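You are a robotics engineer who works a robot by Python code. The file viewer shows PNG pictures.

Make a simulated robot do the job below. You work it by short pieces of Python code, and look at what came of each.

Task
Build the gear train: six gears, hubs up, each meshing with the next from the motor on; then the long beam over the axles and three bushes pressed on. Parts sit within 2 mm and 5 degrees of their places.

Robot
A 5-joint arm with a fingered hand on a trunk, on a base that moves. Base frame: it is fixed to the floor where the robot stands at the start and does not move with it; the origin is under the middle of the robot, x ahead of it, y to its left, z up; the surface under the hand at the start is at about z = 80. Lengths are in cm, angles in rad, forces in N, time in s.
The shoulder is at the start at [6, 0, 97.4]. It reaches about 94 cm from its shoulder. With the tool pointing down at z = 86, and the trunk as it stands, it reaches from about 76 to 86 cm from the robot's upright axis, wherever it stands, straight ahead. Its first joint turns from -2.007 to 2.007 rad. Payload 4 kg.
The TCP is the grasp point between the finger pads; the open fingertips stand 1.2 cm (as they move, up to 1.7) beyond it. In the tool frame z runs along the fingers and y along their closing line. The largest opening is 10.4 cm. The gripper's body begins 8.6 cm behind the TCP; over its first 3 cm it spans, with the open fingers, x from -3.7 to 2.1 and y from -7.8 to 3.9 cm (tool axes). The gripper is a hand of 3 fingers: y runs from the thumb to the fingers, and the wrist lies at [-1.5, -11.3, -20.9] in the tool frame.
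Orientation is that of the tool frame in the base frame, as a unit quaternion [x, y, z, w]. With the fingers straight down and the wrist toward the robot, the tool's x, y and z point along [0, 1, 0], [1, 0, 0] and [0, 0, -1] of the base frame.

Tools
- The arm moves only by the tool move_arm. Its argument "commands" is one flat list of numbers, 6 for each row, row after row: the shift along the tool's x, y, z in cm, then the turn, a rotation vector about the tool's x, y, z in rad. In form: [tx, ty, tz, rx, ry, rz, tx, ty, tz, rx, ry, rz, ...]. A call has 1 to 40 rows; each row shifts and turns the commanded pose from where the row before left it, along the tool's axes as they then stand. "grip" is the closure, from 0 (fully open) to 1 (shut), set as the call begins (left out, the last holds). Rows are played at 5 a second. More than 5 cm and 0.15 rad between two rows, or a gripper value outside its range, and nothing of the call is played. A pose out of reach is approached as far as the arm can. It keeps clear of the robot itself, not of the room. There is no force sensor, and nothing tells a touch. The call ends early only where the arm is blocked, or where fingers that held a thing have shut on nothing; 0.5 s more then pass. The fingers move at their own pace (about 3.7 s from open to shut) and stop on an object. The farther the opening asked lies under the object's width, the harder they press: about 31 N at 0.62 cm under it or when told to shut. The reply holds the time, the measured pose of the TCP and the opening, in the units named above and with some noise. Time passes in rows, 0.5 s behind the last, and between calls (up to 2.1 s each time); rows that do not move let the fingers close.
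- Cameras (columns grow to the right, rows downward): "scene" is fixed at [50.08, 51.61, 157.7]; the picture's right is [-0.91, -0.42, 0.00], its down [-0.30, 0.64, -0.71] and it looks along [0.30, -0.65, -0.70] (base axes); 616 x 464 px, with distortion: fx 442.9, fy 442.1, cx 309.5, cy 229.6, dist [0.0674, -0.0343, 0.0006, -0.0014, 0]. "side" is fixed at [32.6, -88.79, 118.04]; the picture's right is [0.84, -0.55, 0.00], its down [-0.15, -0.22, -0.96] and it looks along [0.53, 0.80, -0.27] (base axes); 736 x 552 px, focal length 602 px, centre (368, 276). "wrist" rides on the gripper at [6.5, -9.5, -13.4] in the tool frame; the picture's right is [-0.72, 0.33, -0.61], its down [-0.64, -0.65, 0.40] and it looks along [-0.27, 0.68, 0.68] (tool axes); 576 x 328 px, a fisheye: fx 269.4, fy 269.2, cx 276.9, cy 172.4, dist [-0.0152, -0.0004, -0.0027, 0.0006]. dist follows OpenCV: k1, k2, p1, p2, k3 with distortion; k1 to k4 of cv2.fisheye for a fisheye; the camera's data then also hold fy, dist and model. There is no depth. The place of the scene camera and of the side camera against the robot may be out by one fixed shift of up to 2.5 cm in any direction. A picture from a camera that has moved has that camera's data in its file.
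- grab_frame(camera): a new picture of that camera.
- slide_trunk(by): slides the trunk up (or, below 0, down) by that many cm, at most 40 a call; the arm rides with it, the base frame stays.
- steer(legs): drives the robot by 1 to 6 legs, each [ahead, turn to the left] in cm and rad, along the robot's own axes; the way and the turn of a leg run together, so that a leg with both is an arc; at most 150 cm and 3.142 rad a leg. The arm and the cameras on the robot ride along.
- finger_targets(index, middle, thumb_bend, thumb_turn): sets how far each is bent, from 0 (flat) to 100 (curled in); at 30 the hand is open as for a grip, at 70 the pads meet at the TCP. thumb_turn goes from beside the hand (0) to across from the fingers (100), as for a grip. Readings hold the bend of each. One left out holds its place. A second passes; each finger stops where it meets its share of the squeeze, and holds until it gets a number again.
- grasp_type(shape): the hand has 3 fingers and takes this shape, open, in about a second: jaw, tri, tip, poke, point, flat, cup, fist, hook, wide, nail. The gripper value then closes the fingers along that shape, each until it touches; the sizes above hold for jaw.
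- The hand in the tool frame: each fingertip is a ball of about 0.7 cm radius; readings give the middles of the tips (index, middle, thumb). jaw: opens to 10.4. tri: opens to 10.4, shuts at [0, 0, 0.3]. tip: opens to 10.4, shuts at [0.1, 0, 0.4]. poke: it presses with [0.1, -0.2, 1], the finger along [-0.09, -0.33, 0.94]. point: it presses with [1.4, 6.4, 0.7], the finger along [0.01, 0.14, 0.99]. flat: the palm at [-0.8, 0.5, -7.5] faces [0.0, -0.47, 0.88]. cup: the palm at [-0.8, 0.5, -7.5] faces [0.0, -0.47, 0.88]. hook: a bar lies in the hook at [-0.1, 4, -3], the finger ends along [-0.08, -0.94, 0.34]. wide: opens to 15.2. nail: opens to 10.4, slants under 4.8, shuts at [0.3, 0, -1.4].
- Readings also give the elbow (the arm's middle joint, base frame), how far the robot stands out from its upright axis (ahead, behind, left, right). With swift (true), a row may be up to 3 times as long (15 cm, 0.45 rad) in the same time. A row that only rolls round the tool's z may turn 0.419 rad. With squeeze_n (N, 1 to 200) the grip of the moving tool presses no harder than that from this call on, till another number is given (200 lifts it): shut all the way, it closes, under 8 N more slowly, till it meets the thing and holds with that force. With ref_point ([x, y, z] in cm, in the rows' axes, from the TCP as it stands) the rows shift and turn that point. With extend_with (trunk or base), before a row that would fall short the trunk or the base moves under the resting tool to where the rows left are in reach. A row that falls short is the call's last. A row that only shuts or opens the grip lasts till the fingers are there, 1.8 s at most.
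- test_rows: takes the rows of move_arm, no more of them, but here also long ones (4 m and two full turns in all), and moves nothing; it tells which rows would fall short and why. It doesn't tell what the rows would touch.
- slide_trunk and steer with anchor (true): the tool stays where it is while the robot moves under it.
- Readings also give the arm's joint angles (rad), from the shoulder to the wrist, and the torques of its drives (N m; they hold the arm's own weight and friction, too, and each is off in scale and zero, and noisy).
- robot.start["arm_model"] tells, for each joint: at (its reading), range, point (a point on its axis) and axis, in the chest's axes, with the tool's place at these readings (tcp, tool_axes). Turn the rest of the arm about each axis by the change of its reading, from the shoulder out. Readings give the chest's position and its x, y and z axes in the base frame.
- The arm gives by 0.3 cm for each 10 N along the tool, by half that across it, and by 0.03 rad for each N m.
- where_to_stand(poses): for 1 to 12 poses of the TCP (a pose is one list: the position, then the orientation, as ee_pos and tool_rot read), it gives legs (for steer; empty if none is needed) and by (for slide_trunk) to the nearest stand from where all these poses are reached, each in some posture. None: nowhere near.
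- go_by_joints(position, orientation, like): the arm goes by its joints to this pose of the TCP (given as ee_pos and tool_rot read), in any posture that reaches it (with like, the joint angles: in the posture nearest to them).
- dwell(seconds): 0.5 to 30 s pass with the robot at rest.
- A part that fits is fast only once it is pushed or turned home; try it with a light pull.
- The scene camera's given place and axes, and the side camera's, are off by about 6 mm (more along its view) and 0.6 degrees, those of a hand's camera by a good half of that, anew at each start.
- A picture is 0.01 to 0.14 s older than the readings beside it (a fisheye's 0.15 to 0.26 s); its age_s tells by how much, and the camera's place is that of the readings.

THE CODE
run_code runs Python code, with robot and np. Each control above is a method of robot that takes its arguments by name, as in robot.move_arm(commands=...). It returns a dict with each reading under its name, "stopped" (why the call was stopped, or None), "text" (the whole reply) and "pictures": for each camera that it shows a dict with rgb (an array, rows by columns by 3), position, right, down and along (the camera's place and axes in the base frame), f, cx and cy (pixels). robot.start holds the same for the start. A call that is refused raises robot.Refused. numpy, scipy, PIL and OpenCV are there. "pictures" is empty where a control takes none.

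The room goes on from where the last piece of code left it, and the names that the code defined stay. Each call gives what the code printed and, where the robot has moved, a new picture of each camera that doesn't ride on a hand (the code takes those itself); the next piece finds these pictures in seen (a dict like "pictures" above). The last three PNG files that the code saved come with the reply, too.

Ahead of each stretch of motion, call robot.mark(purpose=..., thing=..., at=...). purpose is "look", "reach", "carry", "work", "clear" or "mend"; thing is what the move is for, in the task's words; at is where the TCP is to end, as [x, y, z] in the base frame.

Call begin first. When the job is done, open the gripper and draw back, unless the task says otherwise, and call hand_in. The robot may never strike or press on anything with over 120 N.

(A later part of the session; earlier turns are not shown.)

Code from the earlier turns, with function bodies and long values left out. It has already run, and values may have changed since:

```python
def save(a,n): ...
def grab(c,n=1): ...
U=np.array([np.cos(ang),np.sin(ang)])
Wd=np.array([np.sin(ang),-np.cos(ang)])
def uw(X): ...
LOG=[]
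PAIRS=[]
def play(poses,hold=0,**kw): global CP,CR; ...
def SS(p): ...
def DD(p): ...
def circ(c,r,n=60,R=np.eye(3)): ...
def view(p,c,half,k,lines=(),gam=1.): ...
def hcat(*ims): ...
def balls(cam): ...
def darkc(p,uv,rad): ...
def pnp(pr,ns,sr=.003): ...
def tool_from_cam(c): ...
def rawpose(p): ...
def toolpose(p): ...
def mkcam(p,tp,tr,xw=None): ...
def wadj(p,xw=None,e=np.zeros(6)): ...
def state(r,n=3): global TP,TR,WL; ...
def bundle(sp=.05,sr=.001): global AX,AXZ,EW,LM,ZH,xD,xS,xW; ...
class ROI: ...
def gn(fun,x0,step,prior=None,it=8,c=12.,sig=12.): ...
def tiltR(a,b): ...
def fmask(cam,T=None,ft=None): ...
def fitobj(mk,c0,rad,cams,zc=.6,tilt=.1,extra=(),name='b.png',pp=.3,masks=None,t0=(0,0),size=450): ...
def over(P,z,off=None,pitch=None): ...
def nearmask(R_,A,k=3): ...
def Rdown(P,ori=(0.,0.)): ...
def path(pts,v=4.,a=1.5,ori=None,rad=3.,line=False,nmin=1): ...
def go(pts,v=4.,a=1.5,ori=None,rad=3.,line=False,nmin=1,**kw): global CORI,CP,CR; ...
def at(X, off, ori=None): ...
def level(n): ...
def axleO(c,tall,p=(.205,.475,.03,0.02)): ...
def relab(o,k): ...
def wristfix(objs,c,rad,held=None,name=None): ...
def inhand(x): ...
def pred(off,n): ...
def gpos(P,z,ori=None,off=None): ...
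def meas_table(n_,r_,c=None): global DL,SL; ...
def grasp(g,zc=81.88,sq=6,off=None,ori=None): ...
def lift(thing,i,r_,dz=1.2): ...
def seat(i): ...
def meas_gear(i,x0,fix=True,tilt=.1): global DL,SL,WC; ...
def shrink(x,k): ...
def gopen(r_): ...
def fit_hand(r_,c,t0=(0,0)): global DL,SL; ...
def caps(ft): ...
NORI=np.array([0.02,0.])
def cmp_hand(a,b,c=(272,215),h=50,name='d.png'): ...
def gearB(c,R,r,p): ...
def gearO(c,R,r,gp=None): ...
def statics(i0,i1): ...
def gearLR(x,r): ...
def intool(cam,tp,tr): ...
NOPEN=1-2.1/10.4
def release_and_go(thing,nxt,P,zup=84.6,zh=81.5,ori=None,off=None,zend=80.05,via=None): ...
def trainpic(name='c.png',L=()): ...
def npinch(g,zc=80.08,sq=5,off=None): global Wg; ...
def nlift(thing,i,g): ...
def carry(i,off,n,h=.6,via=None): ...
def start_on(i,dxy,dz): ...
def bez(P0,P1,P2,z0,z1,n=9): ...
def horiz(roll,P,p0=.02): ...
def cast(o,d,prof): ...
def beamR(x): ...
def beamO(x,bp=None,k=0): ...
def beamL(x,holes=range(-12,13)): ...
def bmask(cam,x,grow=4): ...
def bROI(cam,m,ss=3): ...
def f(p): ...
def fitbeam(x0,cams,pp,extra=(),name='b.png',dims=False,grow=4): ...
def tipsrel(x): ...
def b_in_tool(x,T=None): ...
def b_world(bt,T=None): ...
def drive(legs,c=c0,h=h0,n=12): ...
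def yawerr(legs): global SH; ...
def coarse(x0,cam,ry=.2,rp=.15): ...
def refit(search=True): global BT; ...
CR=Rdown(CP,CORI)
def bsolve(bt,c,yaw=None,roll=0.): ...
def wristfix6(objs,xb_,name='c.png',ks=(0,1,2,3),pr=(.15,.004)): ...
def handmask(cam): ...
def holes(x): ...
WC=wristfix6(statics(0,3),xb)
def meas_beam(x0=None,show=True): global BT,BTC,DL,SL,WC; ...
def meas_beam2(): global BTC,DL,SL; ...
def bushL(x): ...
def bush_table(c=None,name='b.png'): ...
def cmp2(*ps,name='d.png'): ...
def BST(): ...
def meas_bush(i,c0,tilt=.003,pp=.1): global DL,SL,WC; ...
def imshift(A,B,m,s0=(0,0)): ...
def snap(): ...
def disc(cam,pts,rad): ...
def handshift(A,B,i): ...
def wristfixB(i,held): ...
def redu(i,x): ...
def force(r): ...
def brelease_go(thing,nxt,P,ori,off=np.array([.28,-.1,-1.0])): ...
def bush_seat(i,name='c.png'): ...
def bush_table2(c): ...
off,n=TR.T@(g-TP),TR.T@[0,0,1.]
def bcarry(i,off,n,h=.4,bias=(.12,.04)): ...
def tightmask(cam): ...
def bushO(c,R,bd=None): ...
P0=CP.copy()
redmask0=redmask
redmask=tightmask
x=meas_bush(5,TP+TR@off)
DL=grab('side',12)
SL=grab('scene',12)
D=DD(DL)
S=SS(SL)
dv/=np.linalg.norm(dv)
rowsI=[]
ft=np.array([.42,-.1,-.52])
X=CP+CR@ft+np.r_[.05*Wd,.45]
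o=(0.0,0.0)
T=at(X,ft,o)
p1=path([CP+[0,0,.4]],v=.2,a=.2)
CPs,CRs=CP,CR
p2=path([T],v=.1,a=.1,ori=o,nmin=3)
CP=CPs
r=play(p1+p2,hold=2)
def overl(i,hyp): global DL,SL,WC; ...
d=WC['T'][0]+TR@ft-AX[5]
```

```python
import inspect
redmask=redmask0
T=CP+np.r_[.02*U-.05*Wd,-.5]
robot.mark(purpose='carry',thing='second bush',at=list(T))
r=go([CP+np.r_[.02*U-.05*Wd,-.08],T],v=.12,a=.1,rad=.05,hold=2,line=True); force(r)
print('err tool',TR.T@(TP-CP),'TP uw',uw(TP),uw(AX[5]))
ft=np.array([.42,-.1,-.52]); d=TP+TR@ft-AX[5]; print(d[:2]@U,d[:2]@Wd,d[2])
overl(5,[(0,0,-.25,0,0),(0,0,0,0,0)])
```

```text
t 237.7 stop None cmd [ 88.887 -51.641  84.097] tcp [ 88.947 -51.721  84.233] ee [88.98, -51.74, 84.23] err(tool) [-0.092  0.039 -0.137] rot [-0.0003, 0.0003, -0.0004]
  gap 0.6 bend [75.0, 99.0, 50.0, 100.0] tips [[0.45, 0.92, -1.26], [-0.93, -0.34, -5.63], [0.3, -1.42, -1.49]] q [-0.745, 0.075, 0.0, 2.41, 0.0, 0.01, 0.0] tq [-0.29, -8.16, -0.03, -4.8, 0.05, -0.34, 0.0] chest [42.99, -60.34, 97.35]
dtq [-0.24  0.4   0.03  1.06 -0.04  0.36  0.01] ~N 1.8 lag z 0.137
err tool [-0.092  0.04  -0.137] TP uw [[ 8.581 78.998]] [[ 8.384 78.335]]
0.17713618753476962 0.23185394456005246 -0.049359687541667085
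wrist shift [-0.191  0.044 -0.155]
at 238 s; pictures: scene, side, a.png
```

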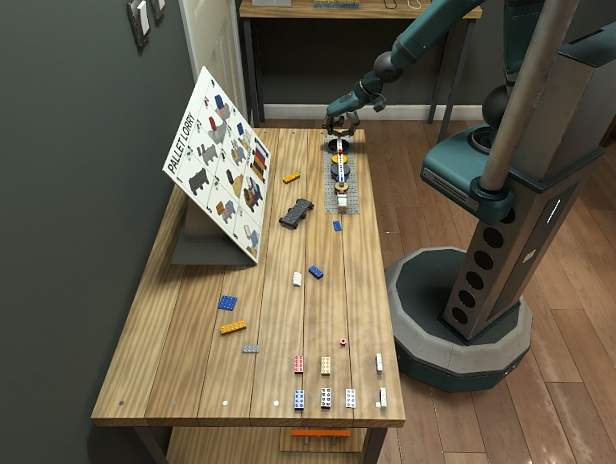

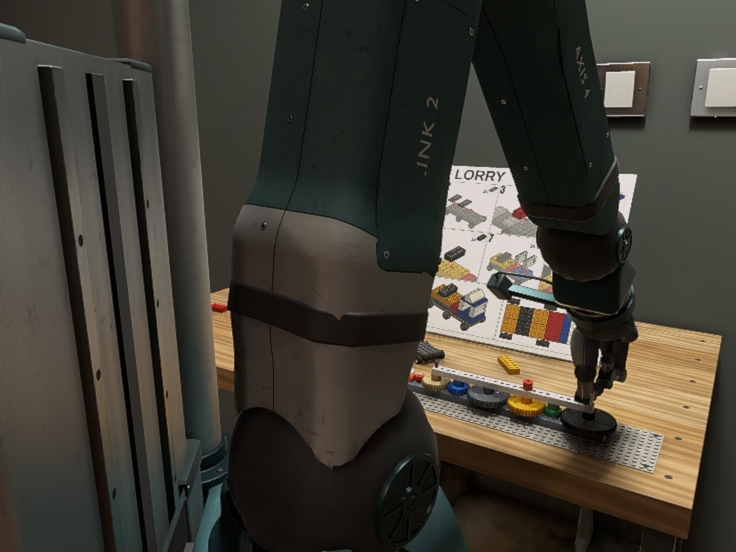

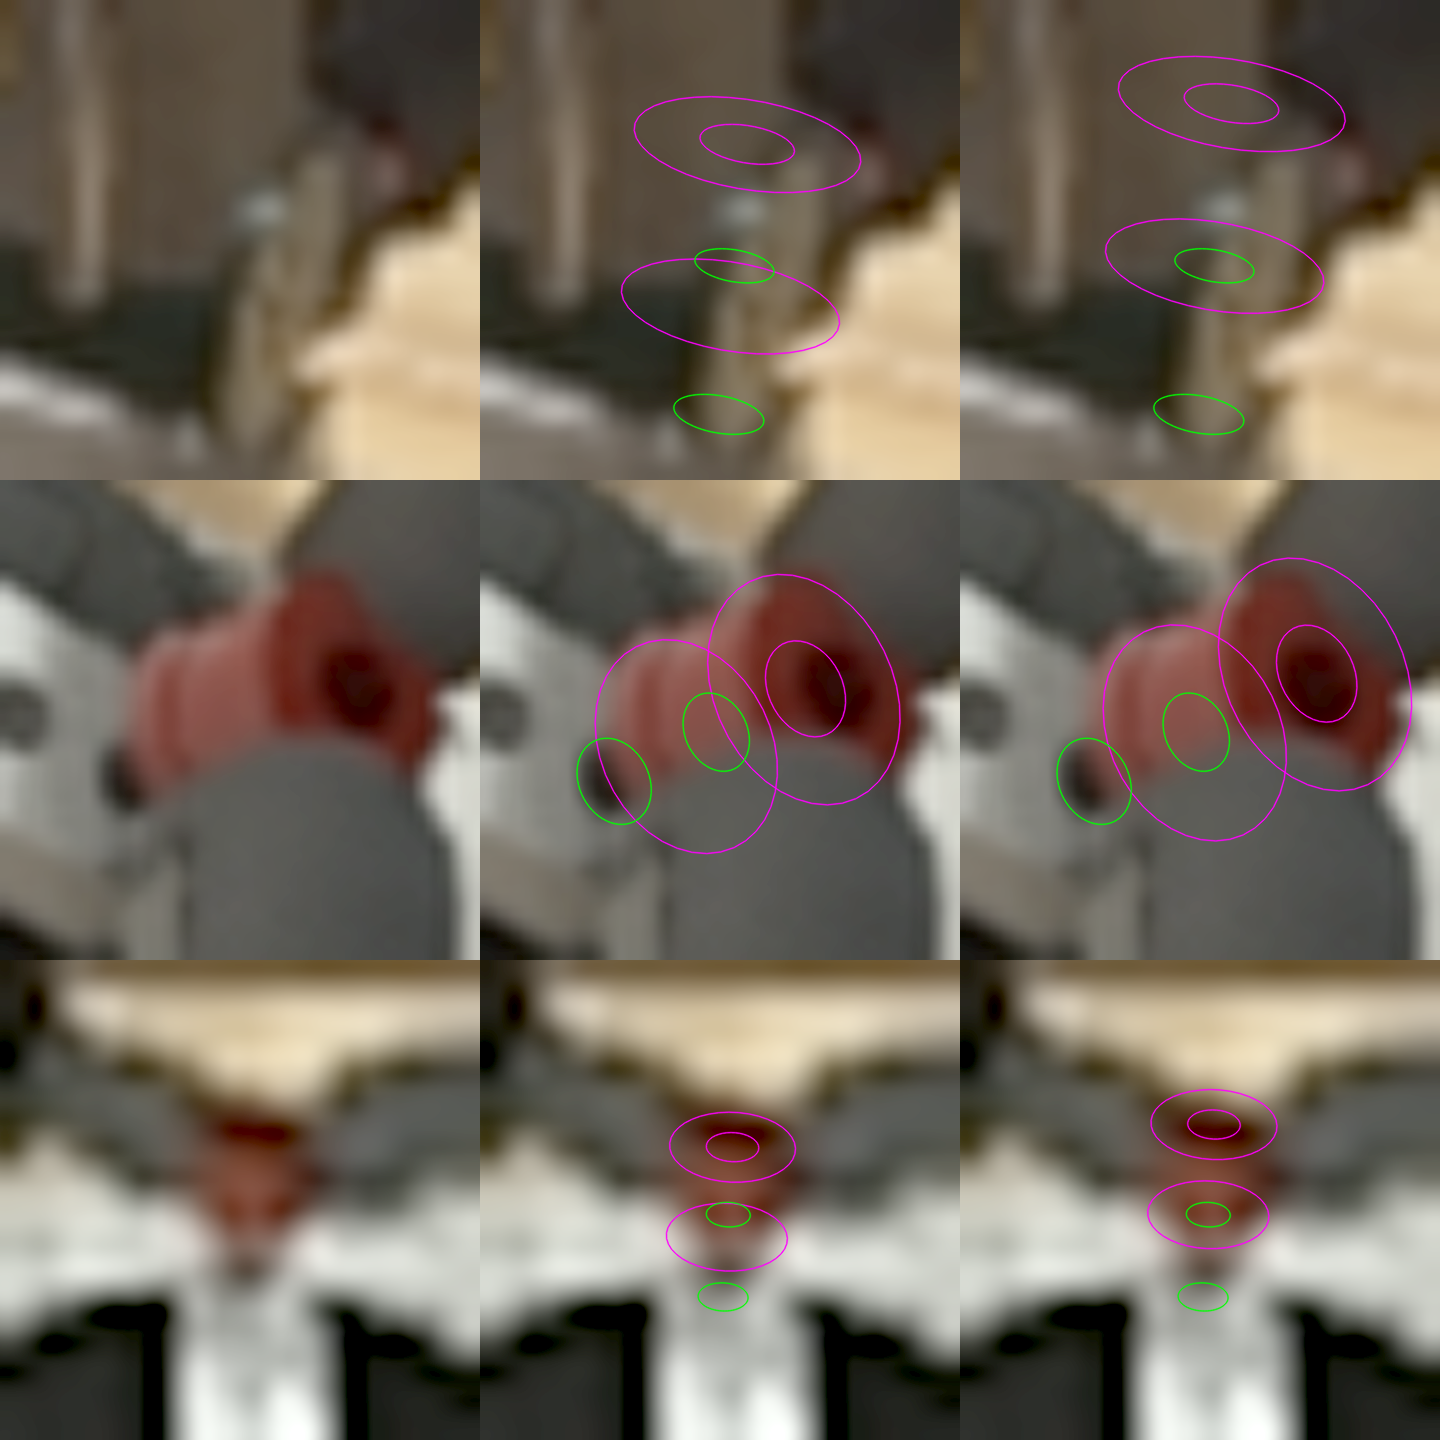

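```python
T=CP+[0,0,-.3]
robot.mark(purpose='work',thing='second bush',at=[CP[0],CP[1],83.05])
r=go([T],v=.15,a=.15,hold=1,line=True); force(r)
d=TP+TR@ft-AX[5]; print(d[:2]@U,d[:2]@Wd,d[2])
overl(5,[(0,0,-.4,0,0),(0,0,-.1,0,0)])
```

```text
t 238.6 stop None cmd [ 88.887 -51.641  83.797] tcp [ 88.892 -51.756  83.806] ee [88.88, -51.78, 83.82] err(tool) [-0.114 -0.023 -0.009] rot [0.0001, -0.0013, -0.0007]
  gap 0.63 bend [75.0, 99.0, 50.0, 100.0] tips [[0.43, 0.9, -1.41], [-0.93, -0.34, -5.63], [0.3, -1.42, -1.49]] q [-0.744, 0.087, 0.0, 2.412, 0.0, -0.002, -0.002] tq [0.28, -9.1, -0.09, -5.03, 0.06, -0.63, -0.05] chest [42.98, -60.33, 97.35]
dtq [ 0.33 -0.54 -0.03  0.83 -0.03  0.07 -0.04] ~N 0.4 lag z 0.009
0.11229918730487629 0.24063374689250888 -0.4775019782538834
wrist shift [-0.065  0.117 -0.081]
at 239 s; pictures: scene, side, a.png
```

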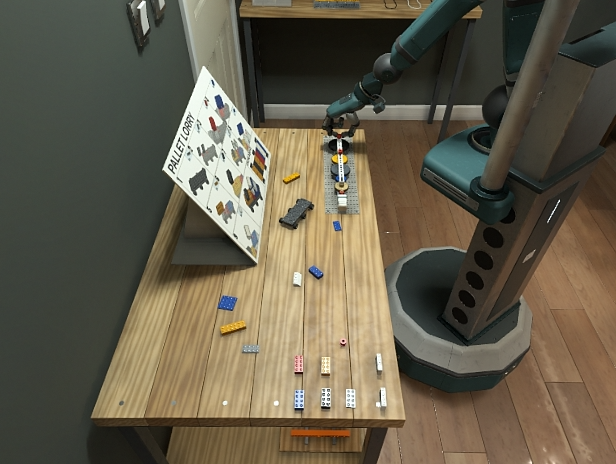

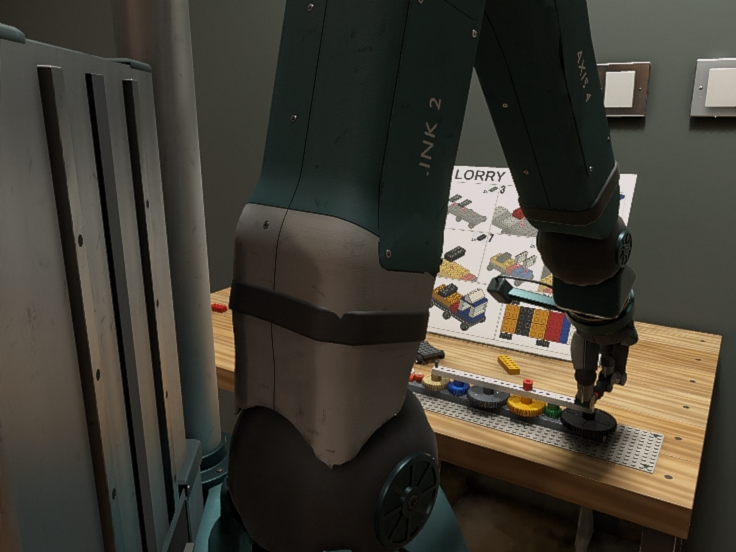

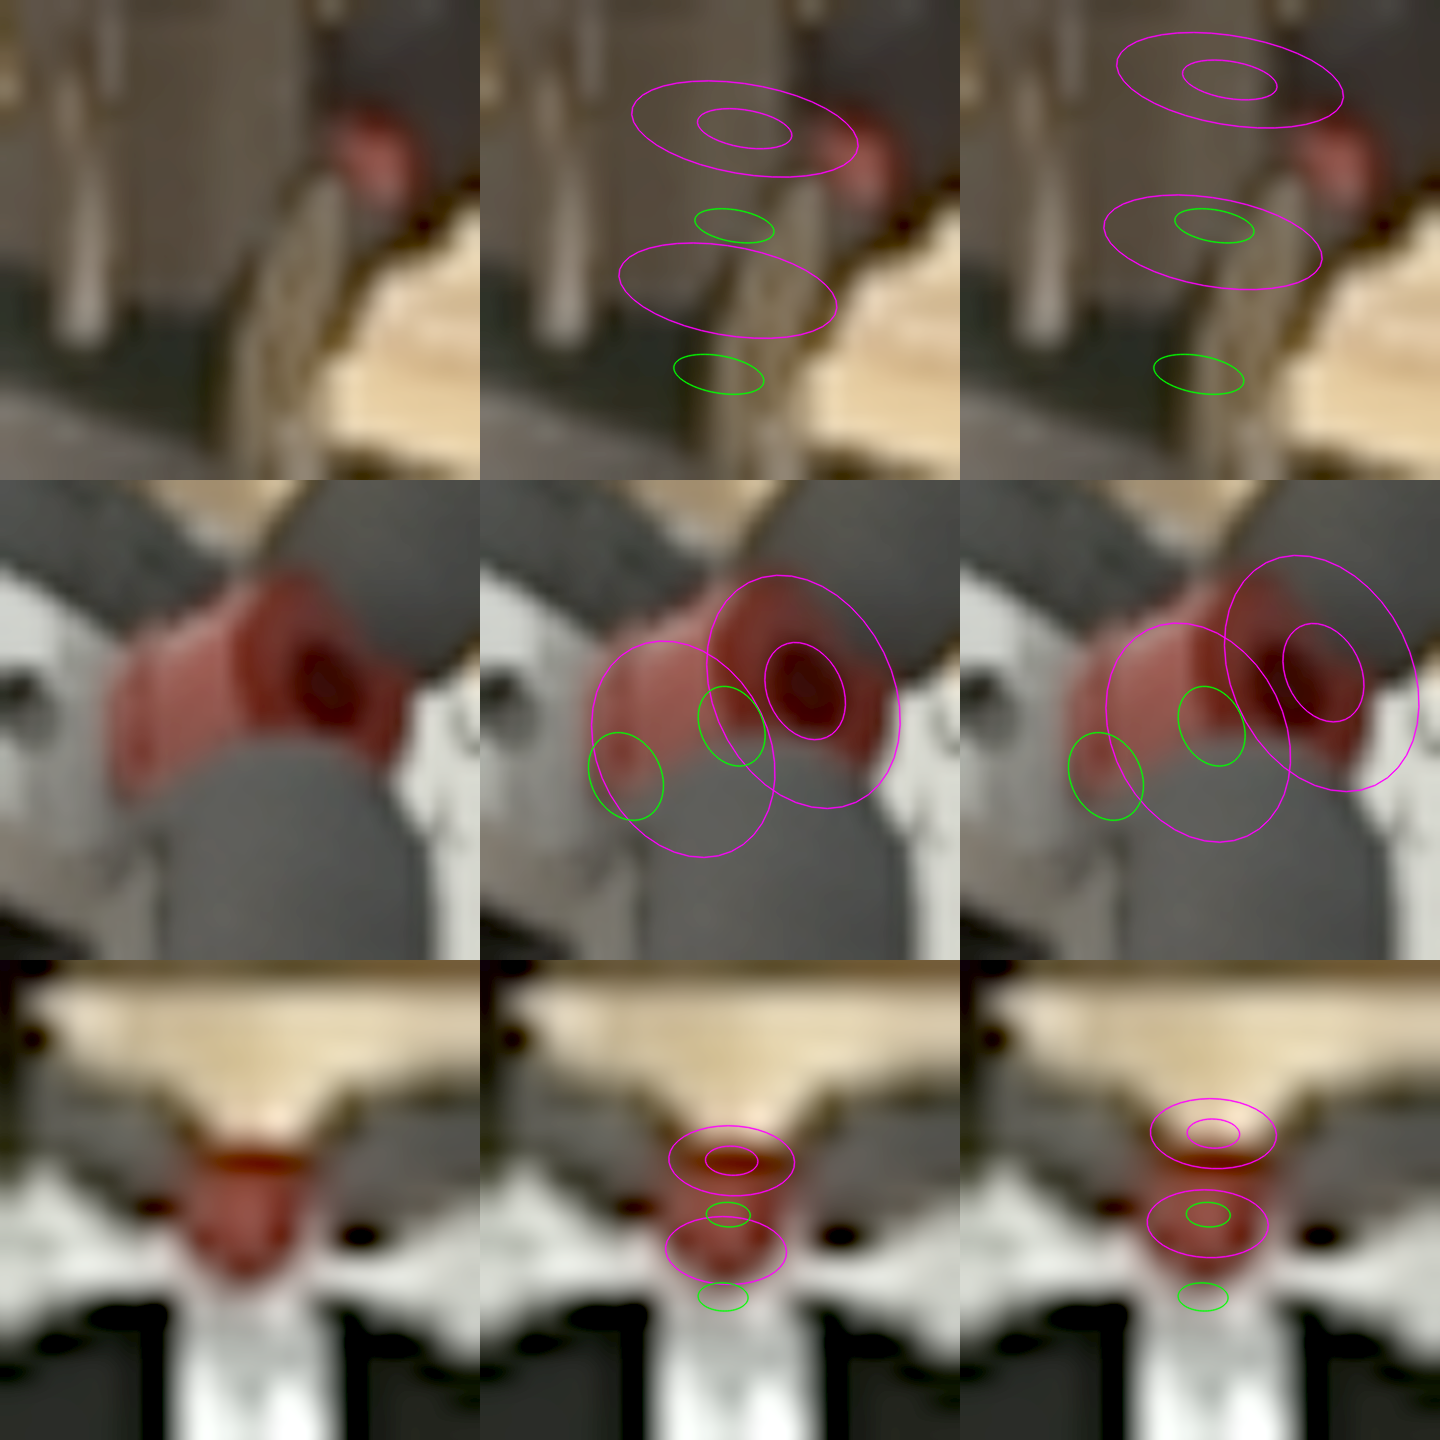

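```python
r=go([[CP[0],CP[1],83.03]],v=.4,a=.3,hold=2,line=True,squeeze_n=12,grip=1.0); force(r)
d=TP+TR@ft-AX[5]; print(d[:2]@U,d[:2]@Wd,d[2])
overl(5,[(0,0,-.9,0,0),(0,0,-.7,0,0)])
```

```text
t 239.9 stop None cmd [ 88.887 -51.641  83.03 ] tcp [ 88.898 -51.651  83.368] ee [88.89, -51.61, 83.38] err(tool) [-0.013  0.008 -0.338] rot [-0.0021, -0.0005, -0.0002]
  gap 0.61 bend [75.0, 100.0, 50.0, 100.0] tips [[0.33, 0.94, -1.42], [-0.91, -0.35, -5.89], [0.21, -1.21, -1.62]] q [-0.745, 0.101, 0.0, 2.416, 0.0, -0.023, 0.0] tq [-1.37, -6.32, -0.35, -3.19, 0.05, -0.02, 0.07] chest [42.95, -60.37, 97.35]
dtq [-1.32  2.24 -0.29  2.67 -0.04  0.68  0.08] ~N 6.0 lag z 0.338
0.160638009757021 0.14786519841985793 -0.915312975284138
wrist shift [-0.127 -0.01  -0.1  ]
at 240 s; pictures: scene, side, a.png
```

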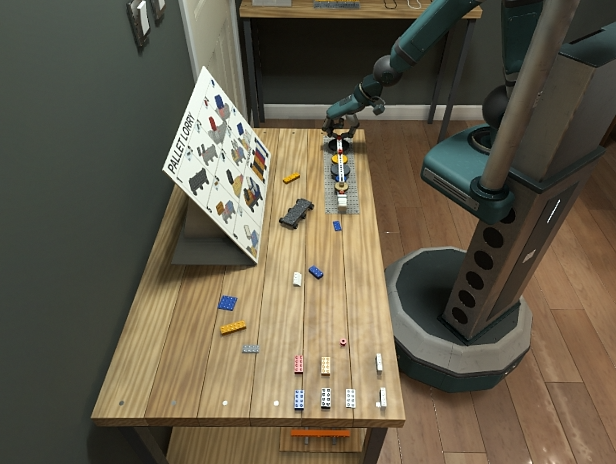

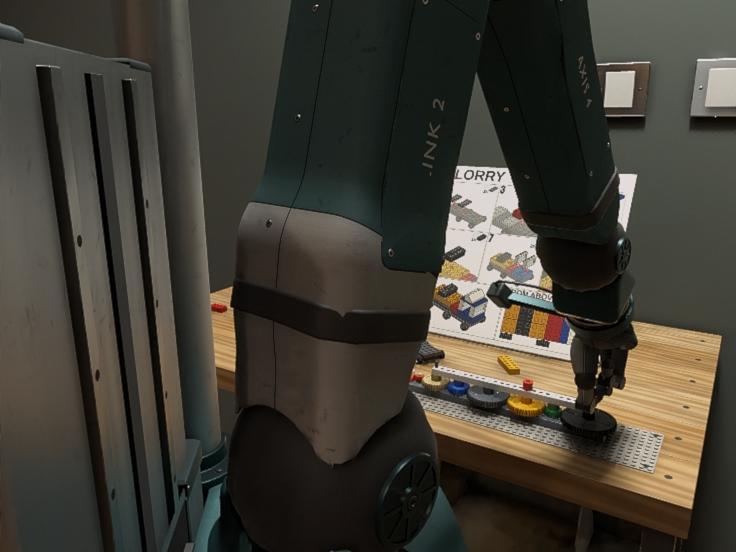

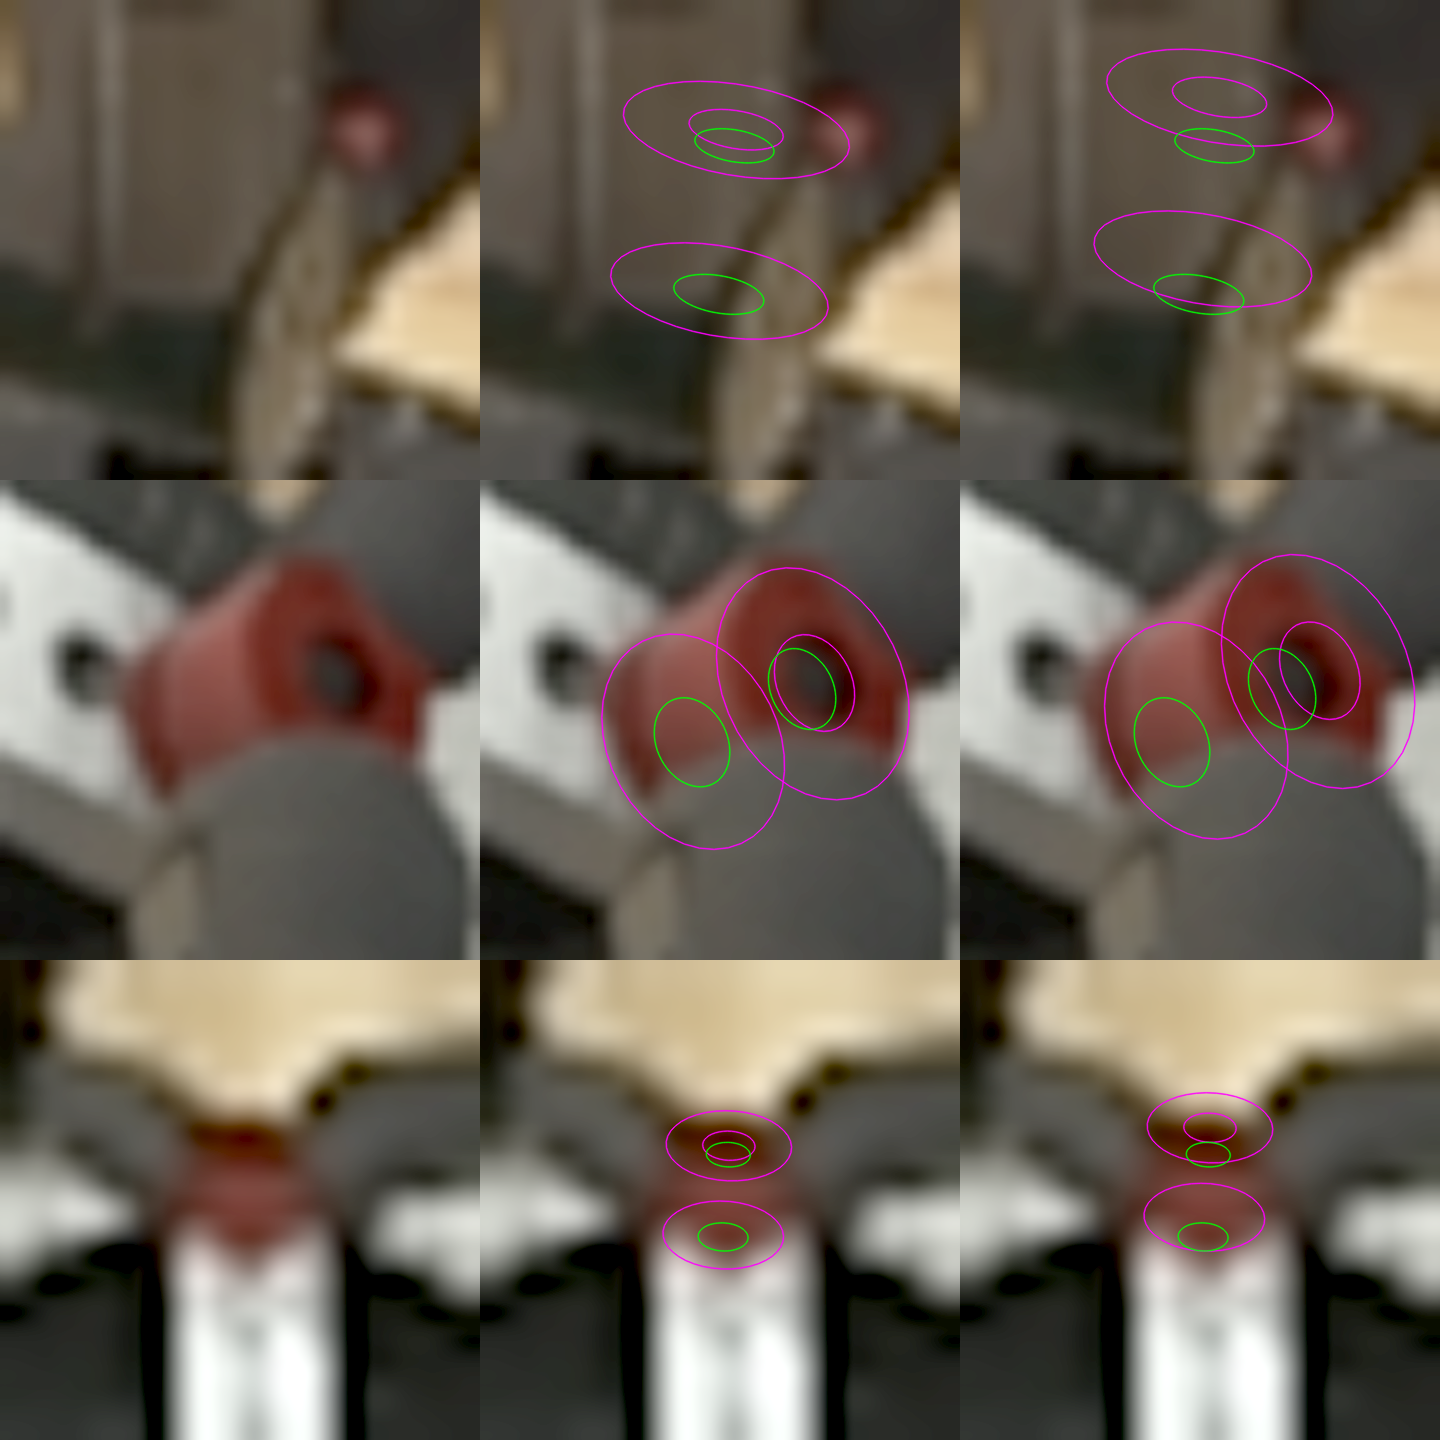

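```python
r=go([[CP[0],CP[1],82.83]],v=.4,a=.3,hold=1,line=True); force(r)
overl(5,[(0,0,-.9,0,0),(0,0,-.8,0,0)])
Wp=WL
```

```text
t 240.6 stop None cmd [ 88.887 -51.641  82.83 ] tcp [ 88.883 -51.641  83.341] ee [88.87, -51.6, 83.35] err(tool) [ 0.001 -0.003 -0.511] rot [-0.0044, 0.0015, -0.0003]
  gap 0.64 bend [75.0, 100.0, 50.0, 100.0] tips [[0.33, 0.94, -1.42], [-0.91, -0.35, -5.89], [0.21, -1.21, -1.62]] q [-0.745, 0.101, 0.0, 2.417, 0.0, -0.026, 0.002] tq [-1.51, -4.84, -0.08, -1.51, 0.05, 0.43, 0.04] chest [42.95, -60.37, 97.35]
dtq [-1.46  3.72 -0.02  4.35 -0.04  1.13  0.05] ~N 9.8 lag z 0.511
wrist shift [-0.124 -0.006 -0.099]
at 241 s; pictures: scene, side, a.png
```

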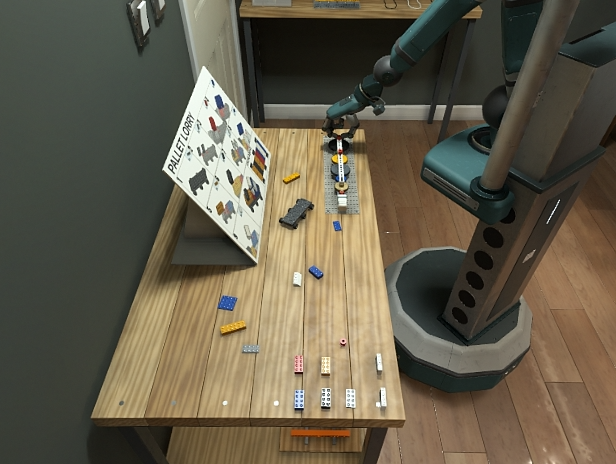

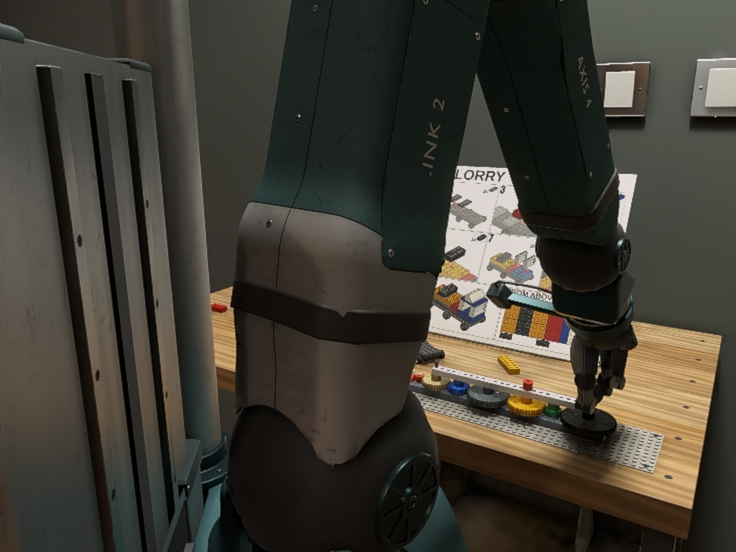

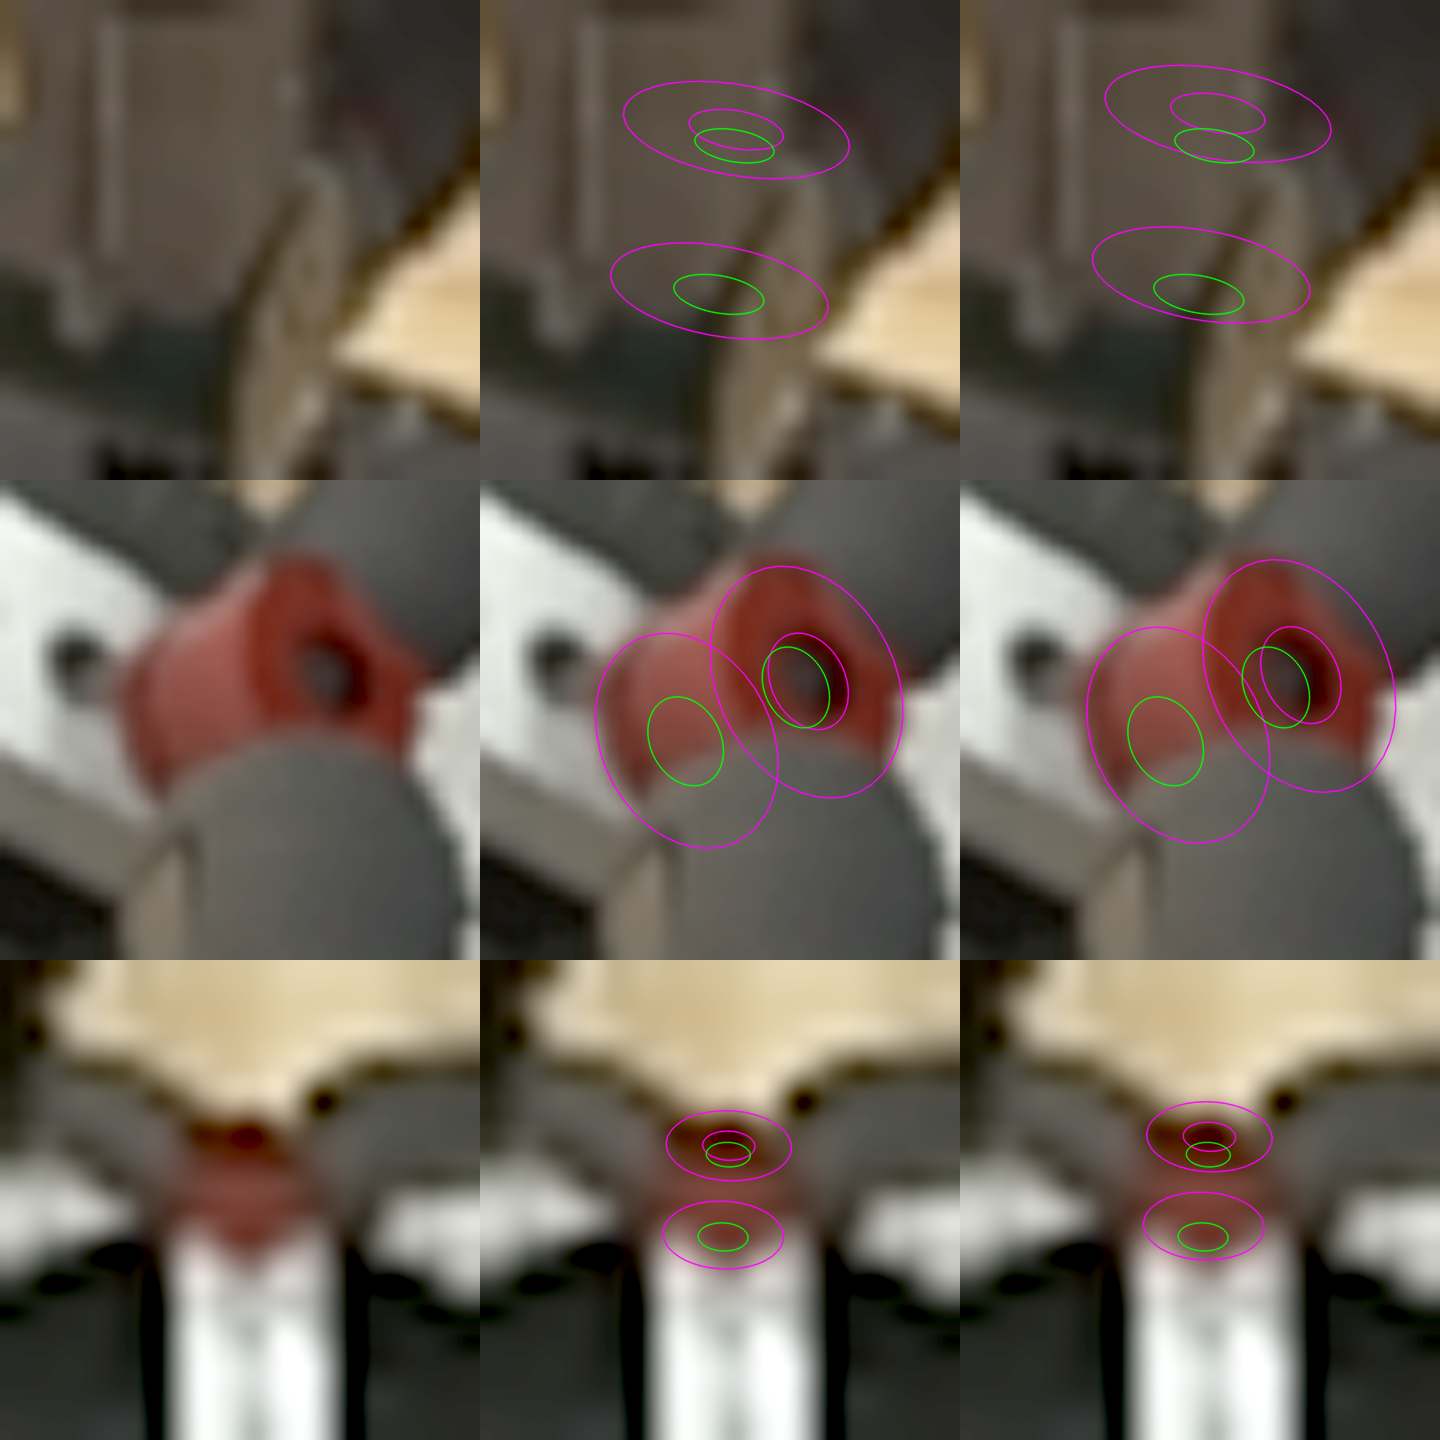

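```python
robot.mark(purpose='work',thing='second bush',at=[CP[0],CP[1],83.62])
r=go([[CP[0],CP[1],83.62]],v=.4,a=.3,hold=2,line=True,squeeze_n=6,grip=1.0); force(r)
overl(5,[(0,0,-.9,0,0),(0,0,-.7,0,0)])
```

```text
t 241.9 stop None cmd [ 88.887 -51.641  83.62 ] tcp [ 88.876 -51.832  83.566] ee [88.89, -51.89, 83.58] err(tool) [-0.183 -0.056  0.054] rot [0.0018, -0.0001, -0.0004]
  gap 0.53 bend [75.0, 100.0, 50.0, 100.0] tips [[0.31, 0.94, -1.27], [-0.91, -0.35, -5.89], [0.26, -1.32, -1.51]] q [-0.744, 0.091, 0.0, 2.416, 0.0, -0.01, -0.002] tq [0.47, -9.49, -0.23, -4.87, 0.06, -0.32, -0.06] chest [43.02, -60.31, 97.34]
dtq [ 0.52 -0.93 -0.17  0.99 -0.03  0.38 -0.05] ~N 0.1 lag z -0.054
wrist shift [-0.141  0.138 -0.147]
at 242 s; pictures: scene, side, a.png
```

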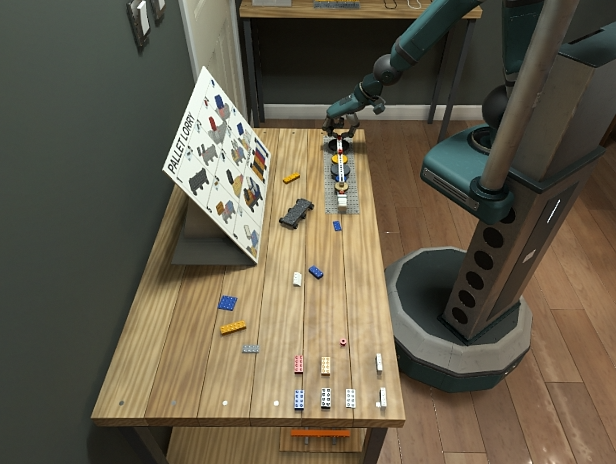

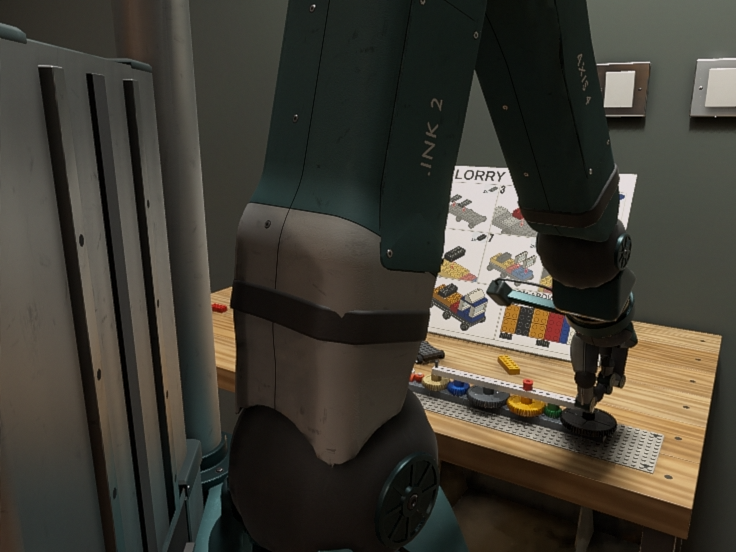

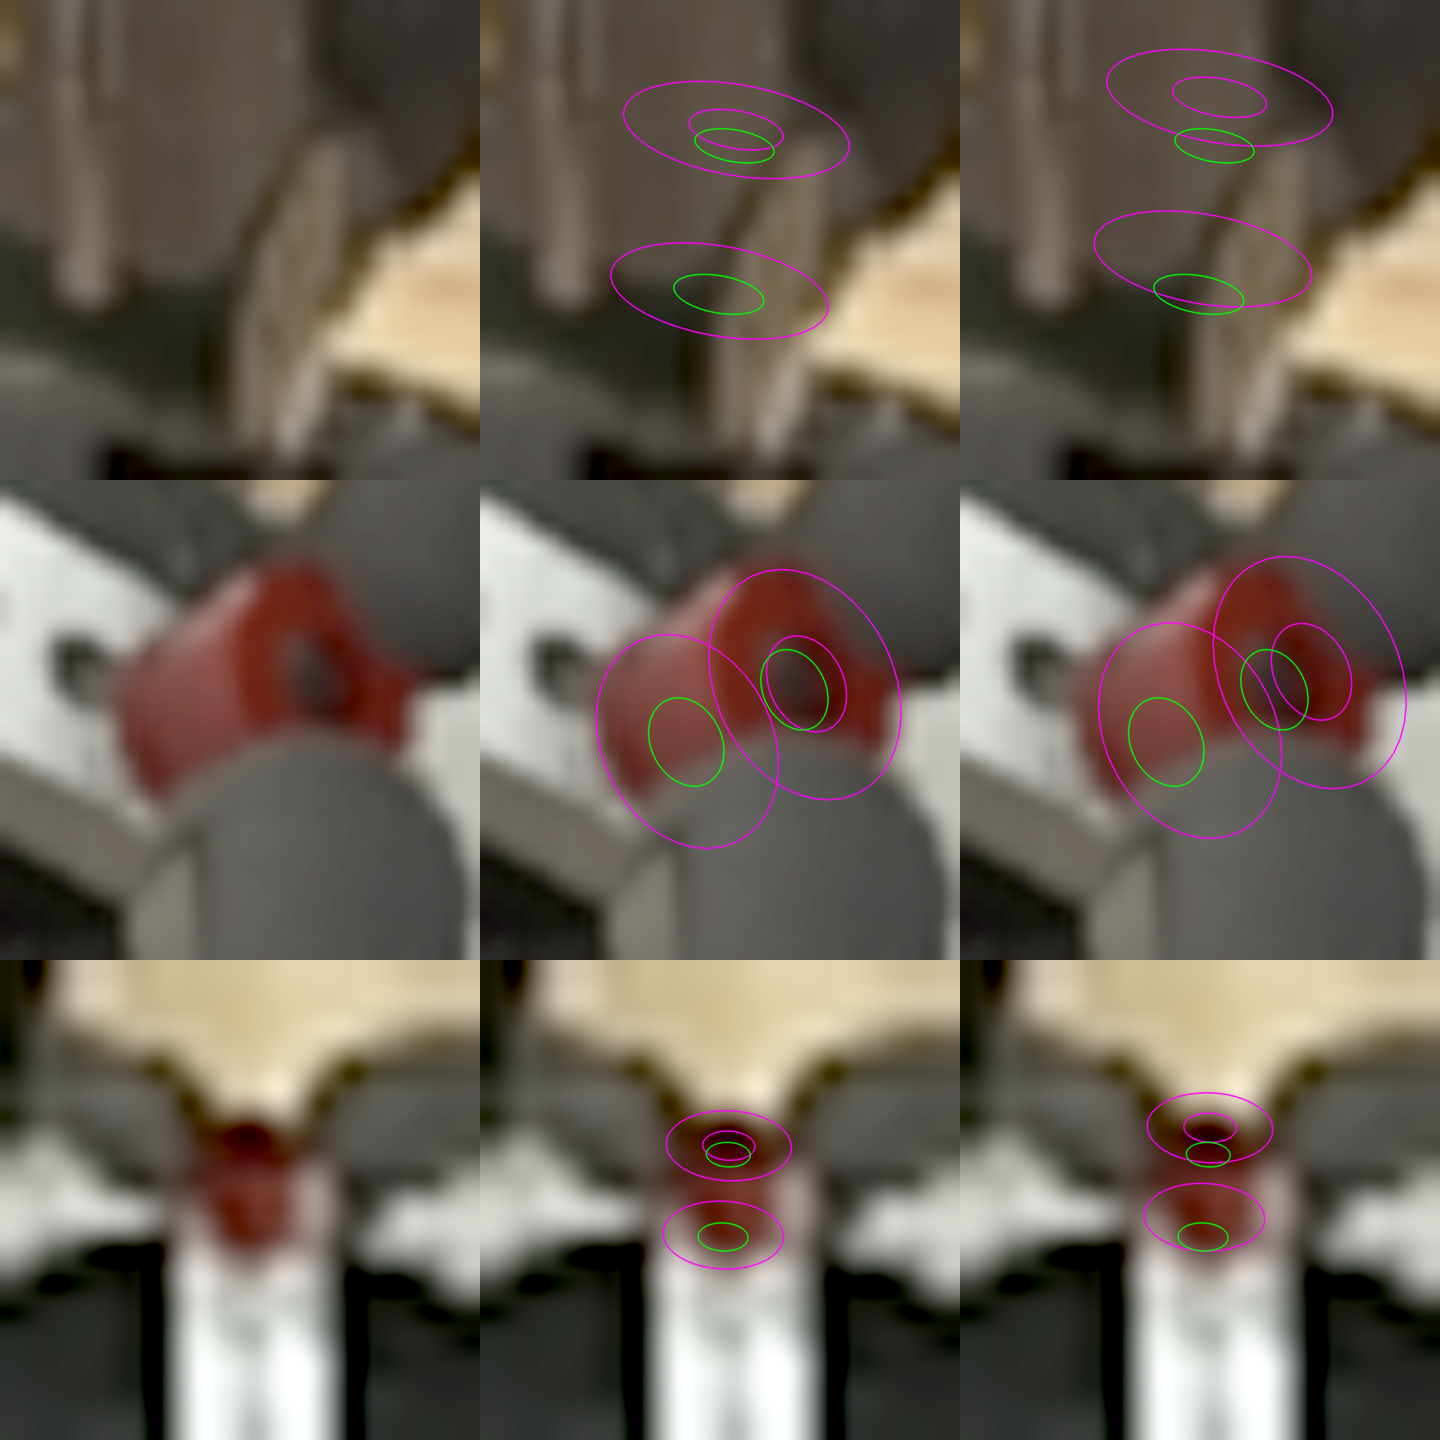

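```python
print(type(LOG[-1]), len(LOG))
for r_ in LOG[-32:]:
    try:
        print(r_['time'] if 'time' in r_ else '', np.round(r_['ee_pos'],2), {k:r_[k] for k in r_ if 'open' in k or 'tips' in k or 'torq' in k})
    except Exception as e:
        print(r_); break
print(NOPEN,NORI)
```

```text
<class 'dict'> 122
 [ 84.79 -42.51  82.29] {'fingertips': [[0.3, 1.13, -1.4], [-0.84, -0.35, -5.72], [0.29, -1.29, -1.65]], 'joint torques': [0.28, -8.01, -0.23, -3.96, 0.07, -0.48, -0.02]}
 [ 84.75 -42.54  85.01] {'fingertips': [[0.23, 1.69, -1.41], [-0.85, -0.41, -4.8], [0.22, -1.97, -1.45]], 'joint torques': [-0.47, -8.17, -0.18, -5.73, 0.05, -0.7, 0.05]}
 [73.98  4.89 80.92] {'fingertips': [[0.23, 1.69, -1.41], [-0.85, -0.41, -4.8], [0.22, -1.97, -1.45]], 'joint torques': [-0.45, -21.59, -0.19, -6.91, 0.06, -0.74, 0.01]}
 [73.76  4.76 79.63] {'fingertips': [[0.23, 1.69, -1.41], [-0.85, -0.41, -4.8], [0.22, -1.97, -1.45]], 'joint torques': [-0.07, -21.16, -0.04, -7.27, 0.09, -0.68, 0.0]}
 [73.77  4.75 79.65] {'fingertips': [[0.44, 0.86, -1.28], [-0.86, -0.24, -5.46], [0.26, -1.33, -1.47]], 'joint torques': [-0.23, -21.52, -0.22, -7.04, 0.07, -0.6, 0.05]}
 [73.72  4.66 81.13] {'fingertips': [[0.44, 0.86, -1.28], [-0.76, -0.23, -5.73], [0.26, -1.33, -1.47]], 'joint torques': [-0.19, -20.77, -0.24, -7.37, 0.05, -0.7, 0.03]}
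 [73.72  4.66 81.09] {'fingertips': [[0.44, 0.86, -1.28], [-0.76, -0.23, -5.73], [0.26, -1.33, -1.47]], 'joint torques': [-0.2, -21.57, -0.07, -7.15, 0.01, -0.71, 0.02]}
 [ 85.7  -44.98  85.01] {'fingertips': [[0.44, 0.86, -1.28], [-0.76, -0.23, -5.73], [0.26, -1.33, -1.47]], 'joint torques': [0.29, -8.75, -0.1, -5.62, 0.04, -0.72, -0.03]}
 [ 85.78 -45.08  84.73] {'fingertips': [[0.44, 0.86, -1.28], [-0.76, -0.23, -5.73], [0.26, -1.33, -1.47]], 'joint torques': [-0.22, -8.43, -0.14, -5.62, 0.05, -0.71, 0.03]}
 [ 85.9  -44.95  84.72] {'fingertips': [[0.44, 0.86, -1.28], [-0.76, -0.23, -5.73], [0.26, -1.33, -1.47]], 'joint torques': [-0.29, -8.05, -0.13, -5.86, 0.07, -0.73, 0.01]}
 [ 85.89 -44.85  84.19] {'fingertips': [[0.44, 0.86, -1.28], [-0.76, -0.23, -5.73], [0.26, -1.33, -1.47]], 'joint torques': [-0.2, -8.51, -0.07, -5.23, 0.06, -0.58, 0.0]}
 [ 85.87 -44.97  83.58] {'fingertips': [[0.68, 0.93, -1.24], [-0.8, -0.19, -5.93], [0.3, -1.18, -1.47]], 'joint torques': [-0.77, -6.08, -0.23, -2.95, 0.05, 0.24, -0.01]}
 [ 85.97 -44.94  83.57] {'fingertips': [[0.29, 0.87, -1.46], [-0.8, -0.19, -5.93], [0.5, -1.29, -1.55]], 'joint torques': [-1.5, -5.69, -0.03, -1.75, 0.04, 0.56, 0.06]}
 [ 86.02 -45.01  83.73] {'fingertips': [[0.31, 0.88, -1.39], [-0.8, -0.19, -5.93], [0.37, -1.15, -1.48]], 'joint torques': [1.18, -8.83, -0.06, -4.7, 0.04, -0.22, -0.11]}
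 [ 85.95 -45.06  84.09] {'fingertips': [[0.31, 0.88, -1.39], [-0.8, -0.19, -5.93], [0.37, -1.15, -1.48]], 'joint torques': [-1.18, -9.6, -0.18, -5.11, 0.04, -0.62, 0.1]}
 [ 85.88 -44.96  83.39] {'fingertips': [[0.21, 1.56, -1.31], [-0.8, -0.36, -4.86], [0.36, -1.66, -1.58]], 'joint torques': [-0.2, -8.68, -0.1, -5.31, 0.05, -0.76, 0.04]}
 [ 85.93 -44.94  83.36] {'fingertips': [[0.26, 1.0, -1.48], [-0.84, -0.34, -5.58], [0.34, -1.26, -1.66]], 'joint torques': [-0.29, -8.71, -0.13, -4.75, 0.09, -0.37, -0.01]}
 [ 85.9  -45.03  83.39] {'fingertips': [[0.26, 1.0, -1.48], [-0.79, -0.25, -5.75], [0.34, -1.26, -1.66]], 'joint torques': [-0.1, -10.28, -0.15, -6.45, 0.06, -1.12, 0.02]}
 [ 85.84 -44.94  85.28] {'fingertips': [[0.35, 1.8, -1.27], [-0.84, -0.39, -4.73], [0.28, -1.85, -1.49]], 'joint torques': [-0.31, -8.58, -0.18, -5.77, 0.06, -0.63, 0.03]}
 [64.52  3.72 81.08] {'fingertips': [[0.35, 1.8, -1.27], [-0.84, -0.39, -4.73], [0.28, -1.85, -1.49]], 'joint torques': [-0.07, -20.01, -0.4, -6.96, 0.08, -0.75, 0.02]}
 [64.47  3.72 79.48] {'fingertips': [[0.35, 1.8, -1.27], [-0.84, -0.39, -4.73], [0.28, -1.85, -1.49]], 'joint torques': [-0.45, -19.69, -0.15, -7.08, 0.03, -0.66, 0.0]}
 [64.47  3.76 79.49] {'fingertips': [[0.38, 0.9, -1.31], [-0.91, -0.38, -5.62], [0.21, -1.3, -1.56]], 'joint torques': [-0.21, -20.23, -0.25, -6.8, 0.05, -0.73, 0.03]}
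 [64.59  3.94 80.87] {'fingertips': [[0.38, 0.9, -1.31], [-0.93, -0.34, -5.63], [0.21, -1.3, -1.56]], 'joint torques': [-0.29, -20.15, -0.21, -7.17, 0.06, -0.64, 0.01]}
 [ 88.67 -51.6   84.71] {'fingertips': [[0.36, 0.95, -1.38], [-0.93, -0.34, -5.63], [0.24, -1.4, -1.4]], 'joint torques': [-0.05, -8.56, -0.06, -5.86, 0.09, -0.7, -0.01]}
 [ 88.7  -51.57  84.24] {'fingertips': [[0.45, 0.92, -1.26], [-0.93, -0.34, -5.63], [0.3, -1.42, -1.49]], 'joint torques': [-0.24, -7.87, 0.04, -3.71, 0.07, -0.09, -0.03]}
 [ 88.96 -51.71  84.1 ] {'fingertips': [[0.45, 0.92, -1.26], [-0.93, -0.34, -5.63], [0.3, -1.42, -1.49]], 'joint torques': [-0.08, -8.24, -0.12, -5.05, 0.07, -0.55, 0.0]}
 [ 88.72 -51.87  84.61] {'fingertips': [[0.45, 0.92, -1.26], [-0.93, -0.34, -5.63], [0.3, -1.42, -1.49]], 'joint torques': [-0.35, -8.4, -0.07, -5.76, 0.04, -0.68, 0.06]}
 [ 88.98 -51.74  84.23] {'fingertips': [[0.45, 0.92, -1.26], [-0.93, -0.34, -5.63], [0.3, -1.42, -1.49]], 'joint torques': [-0.29, -8.16, -0.03, -4.8, 0.05, -0.34, 0.0]}
 [ 88.88 -51.78  83.82] {'fingertips': [[0.43, 0.9, -1.41], [-0.93, -0.34, -5.63], [0.3, -1.42, -1.49]], 'joint torques': [0.28, -9.1, -0.09, -5.03, 0.06, -0.63, -0.05]}
 [ 88.89 -51.61  83.38] {'fingertips': [[0.33, 0.94, -1.42], [-0.91, -0.35, -5.89], [0.21, -1.21, -1.62]], 'joint torques': [-1.37, -6.32, -0.35, -3.19, 0.05, -0.02, 0.07]}
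 [ 88.87 -51.6   83.35] {'fingertips': [[0.33, 0.94, -1.42], [-0.91, -0.35, -5.89], [0.21, -1.21, -1.62]], 'joint torques': [-1.51, -4.84, -0.08, -1.51, 0.05, 0.43, 0.04]}
 [ 88.89 -51.89  83.58] {'fingertips': [[0.31, 0.94, -1.27], [-0.91, -0.35, -5.89], [0.26, -1.32, -1.51]], 'joint torques': [0.47, -9.49, -0.23, -4.87, 0.06, -0.32, -0.06]}
0.7980769230769231 [0.02 0.  ]
at 242 s; pictures: none, as the robot has not moved
```

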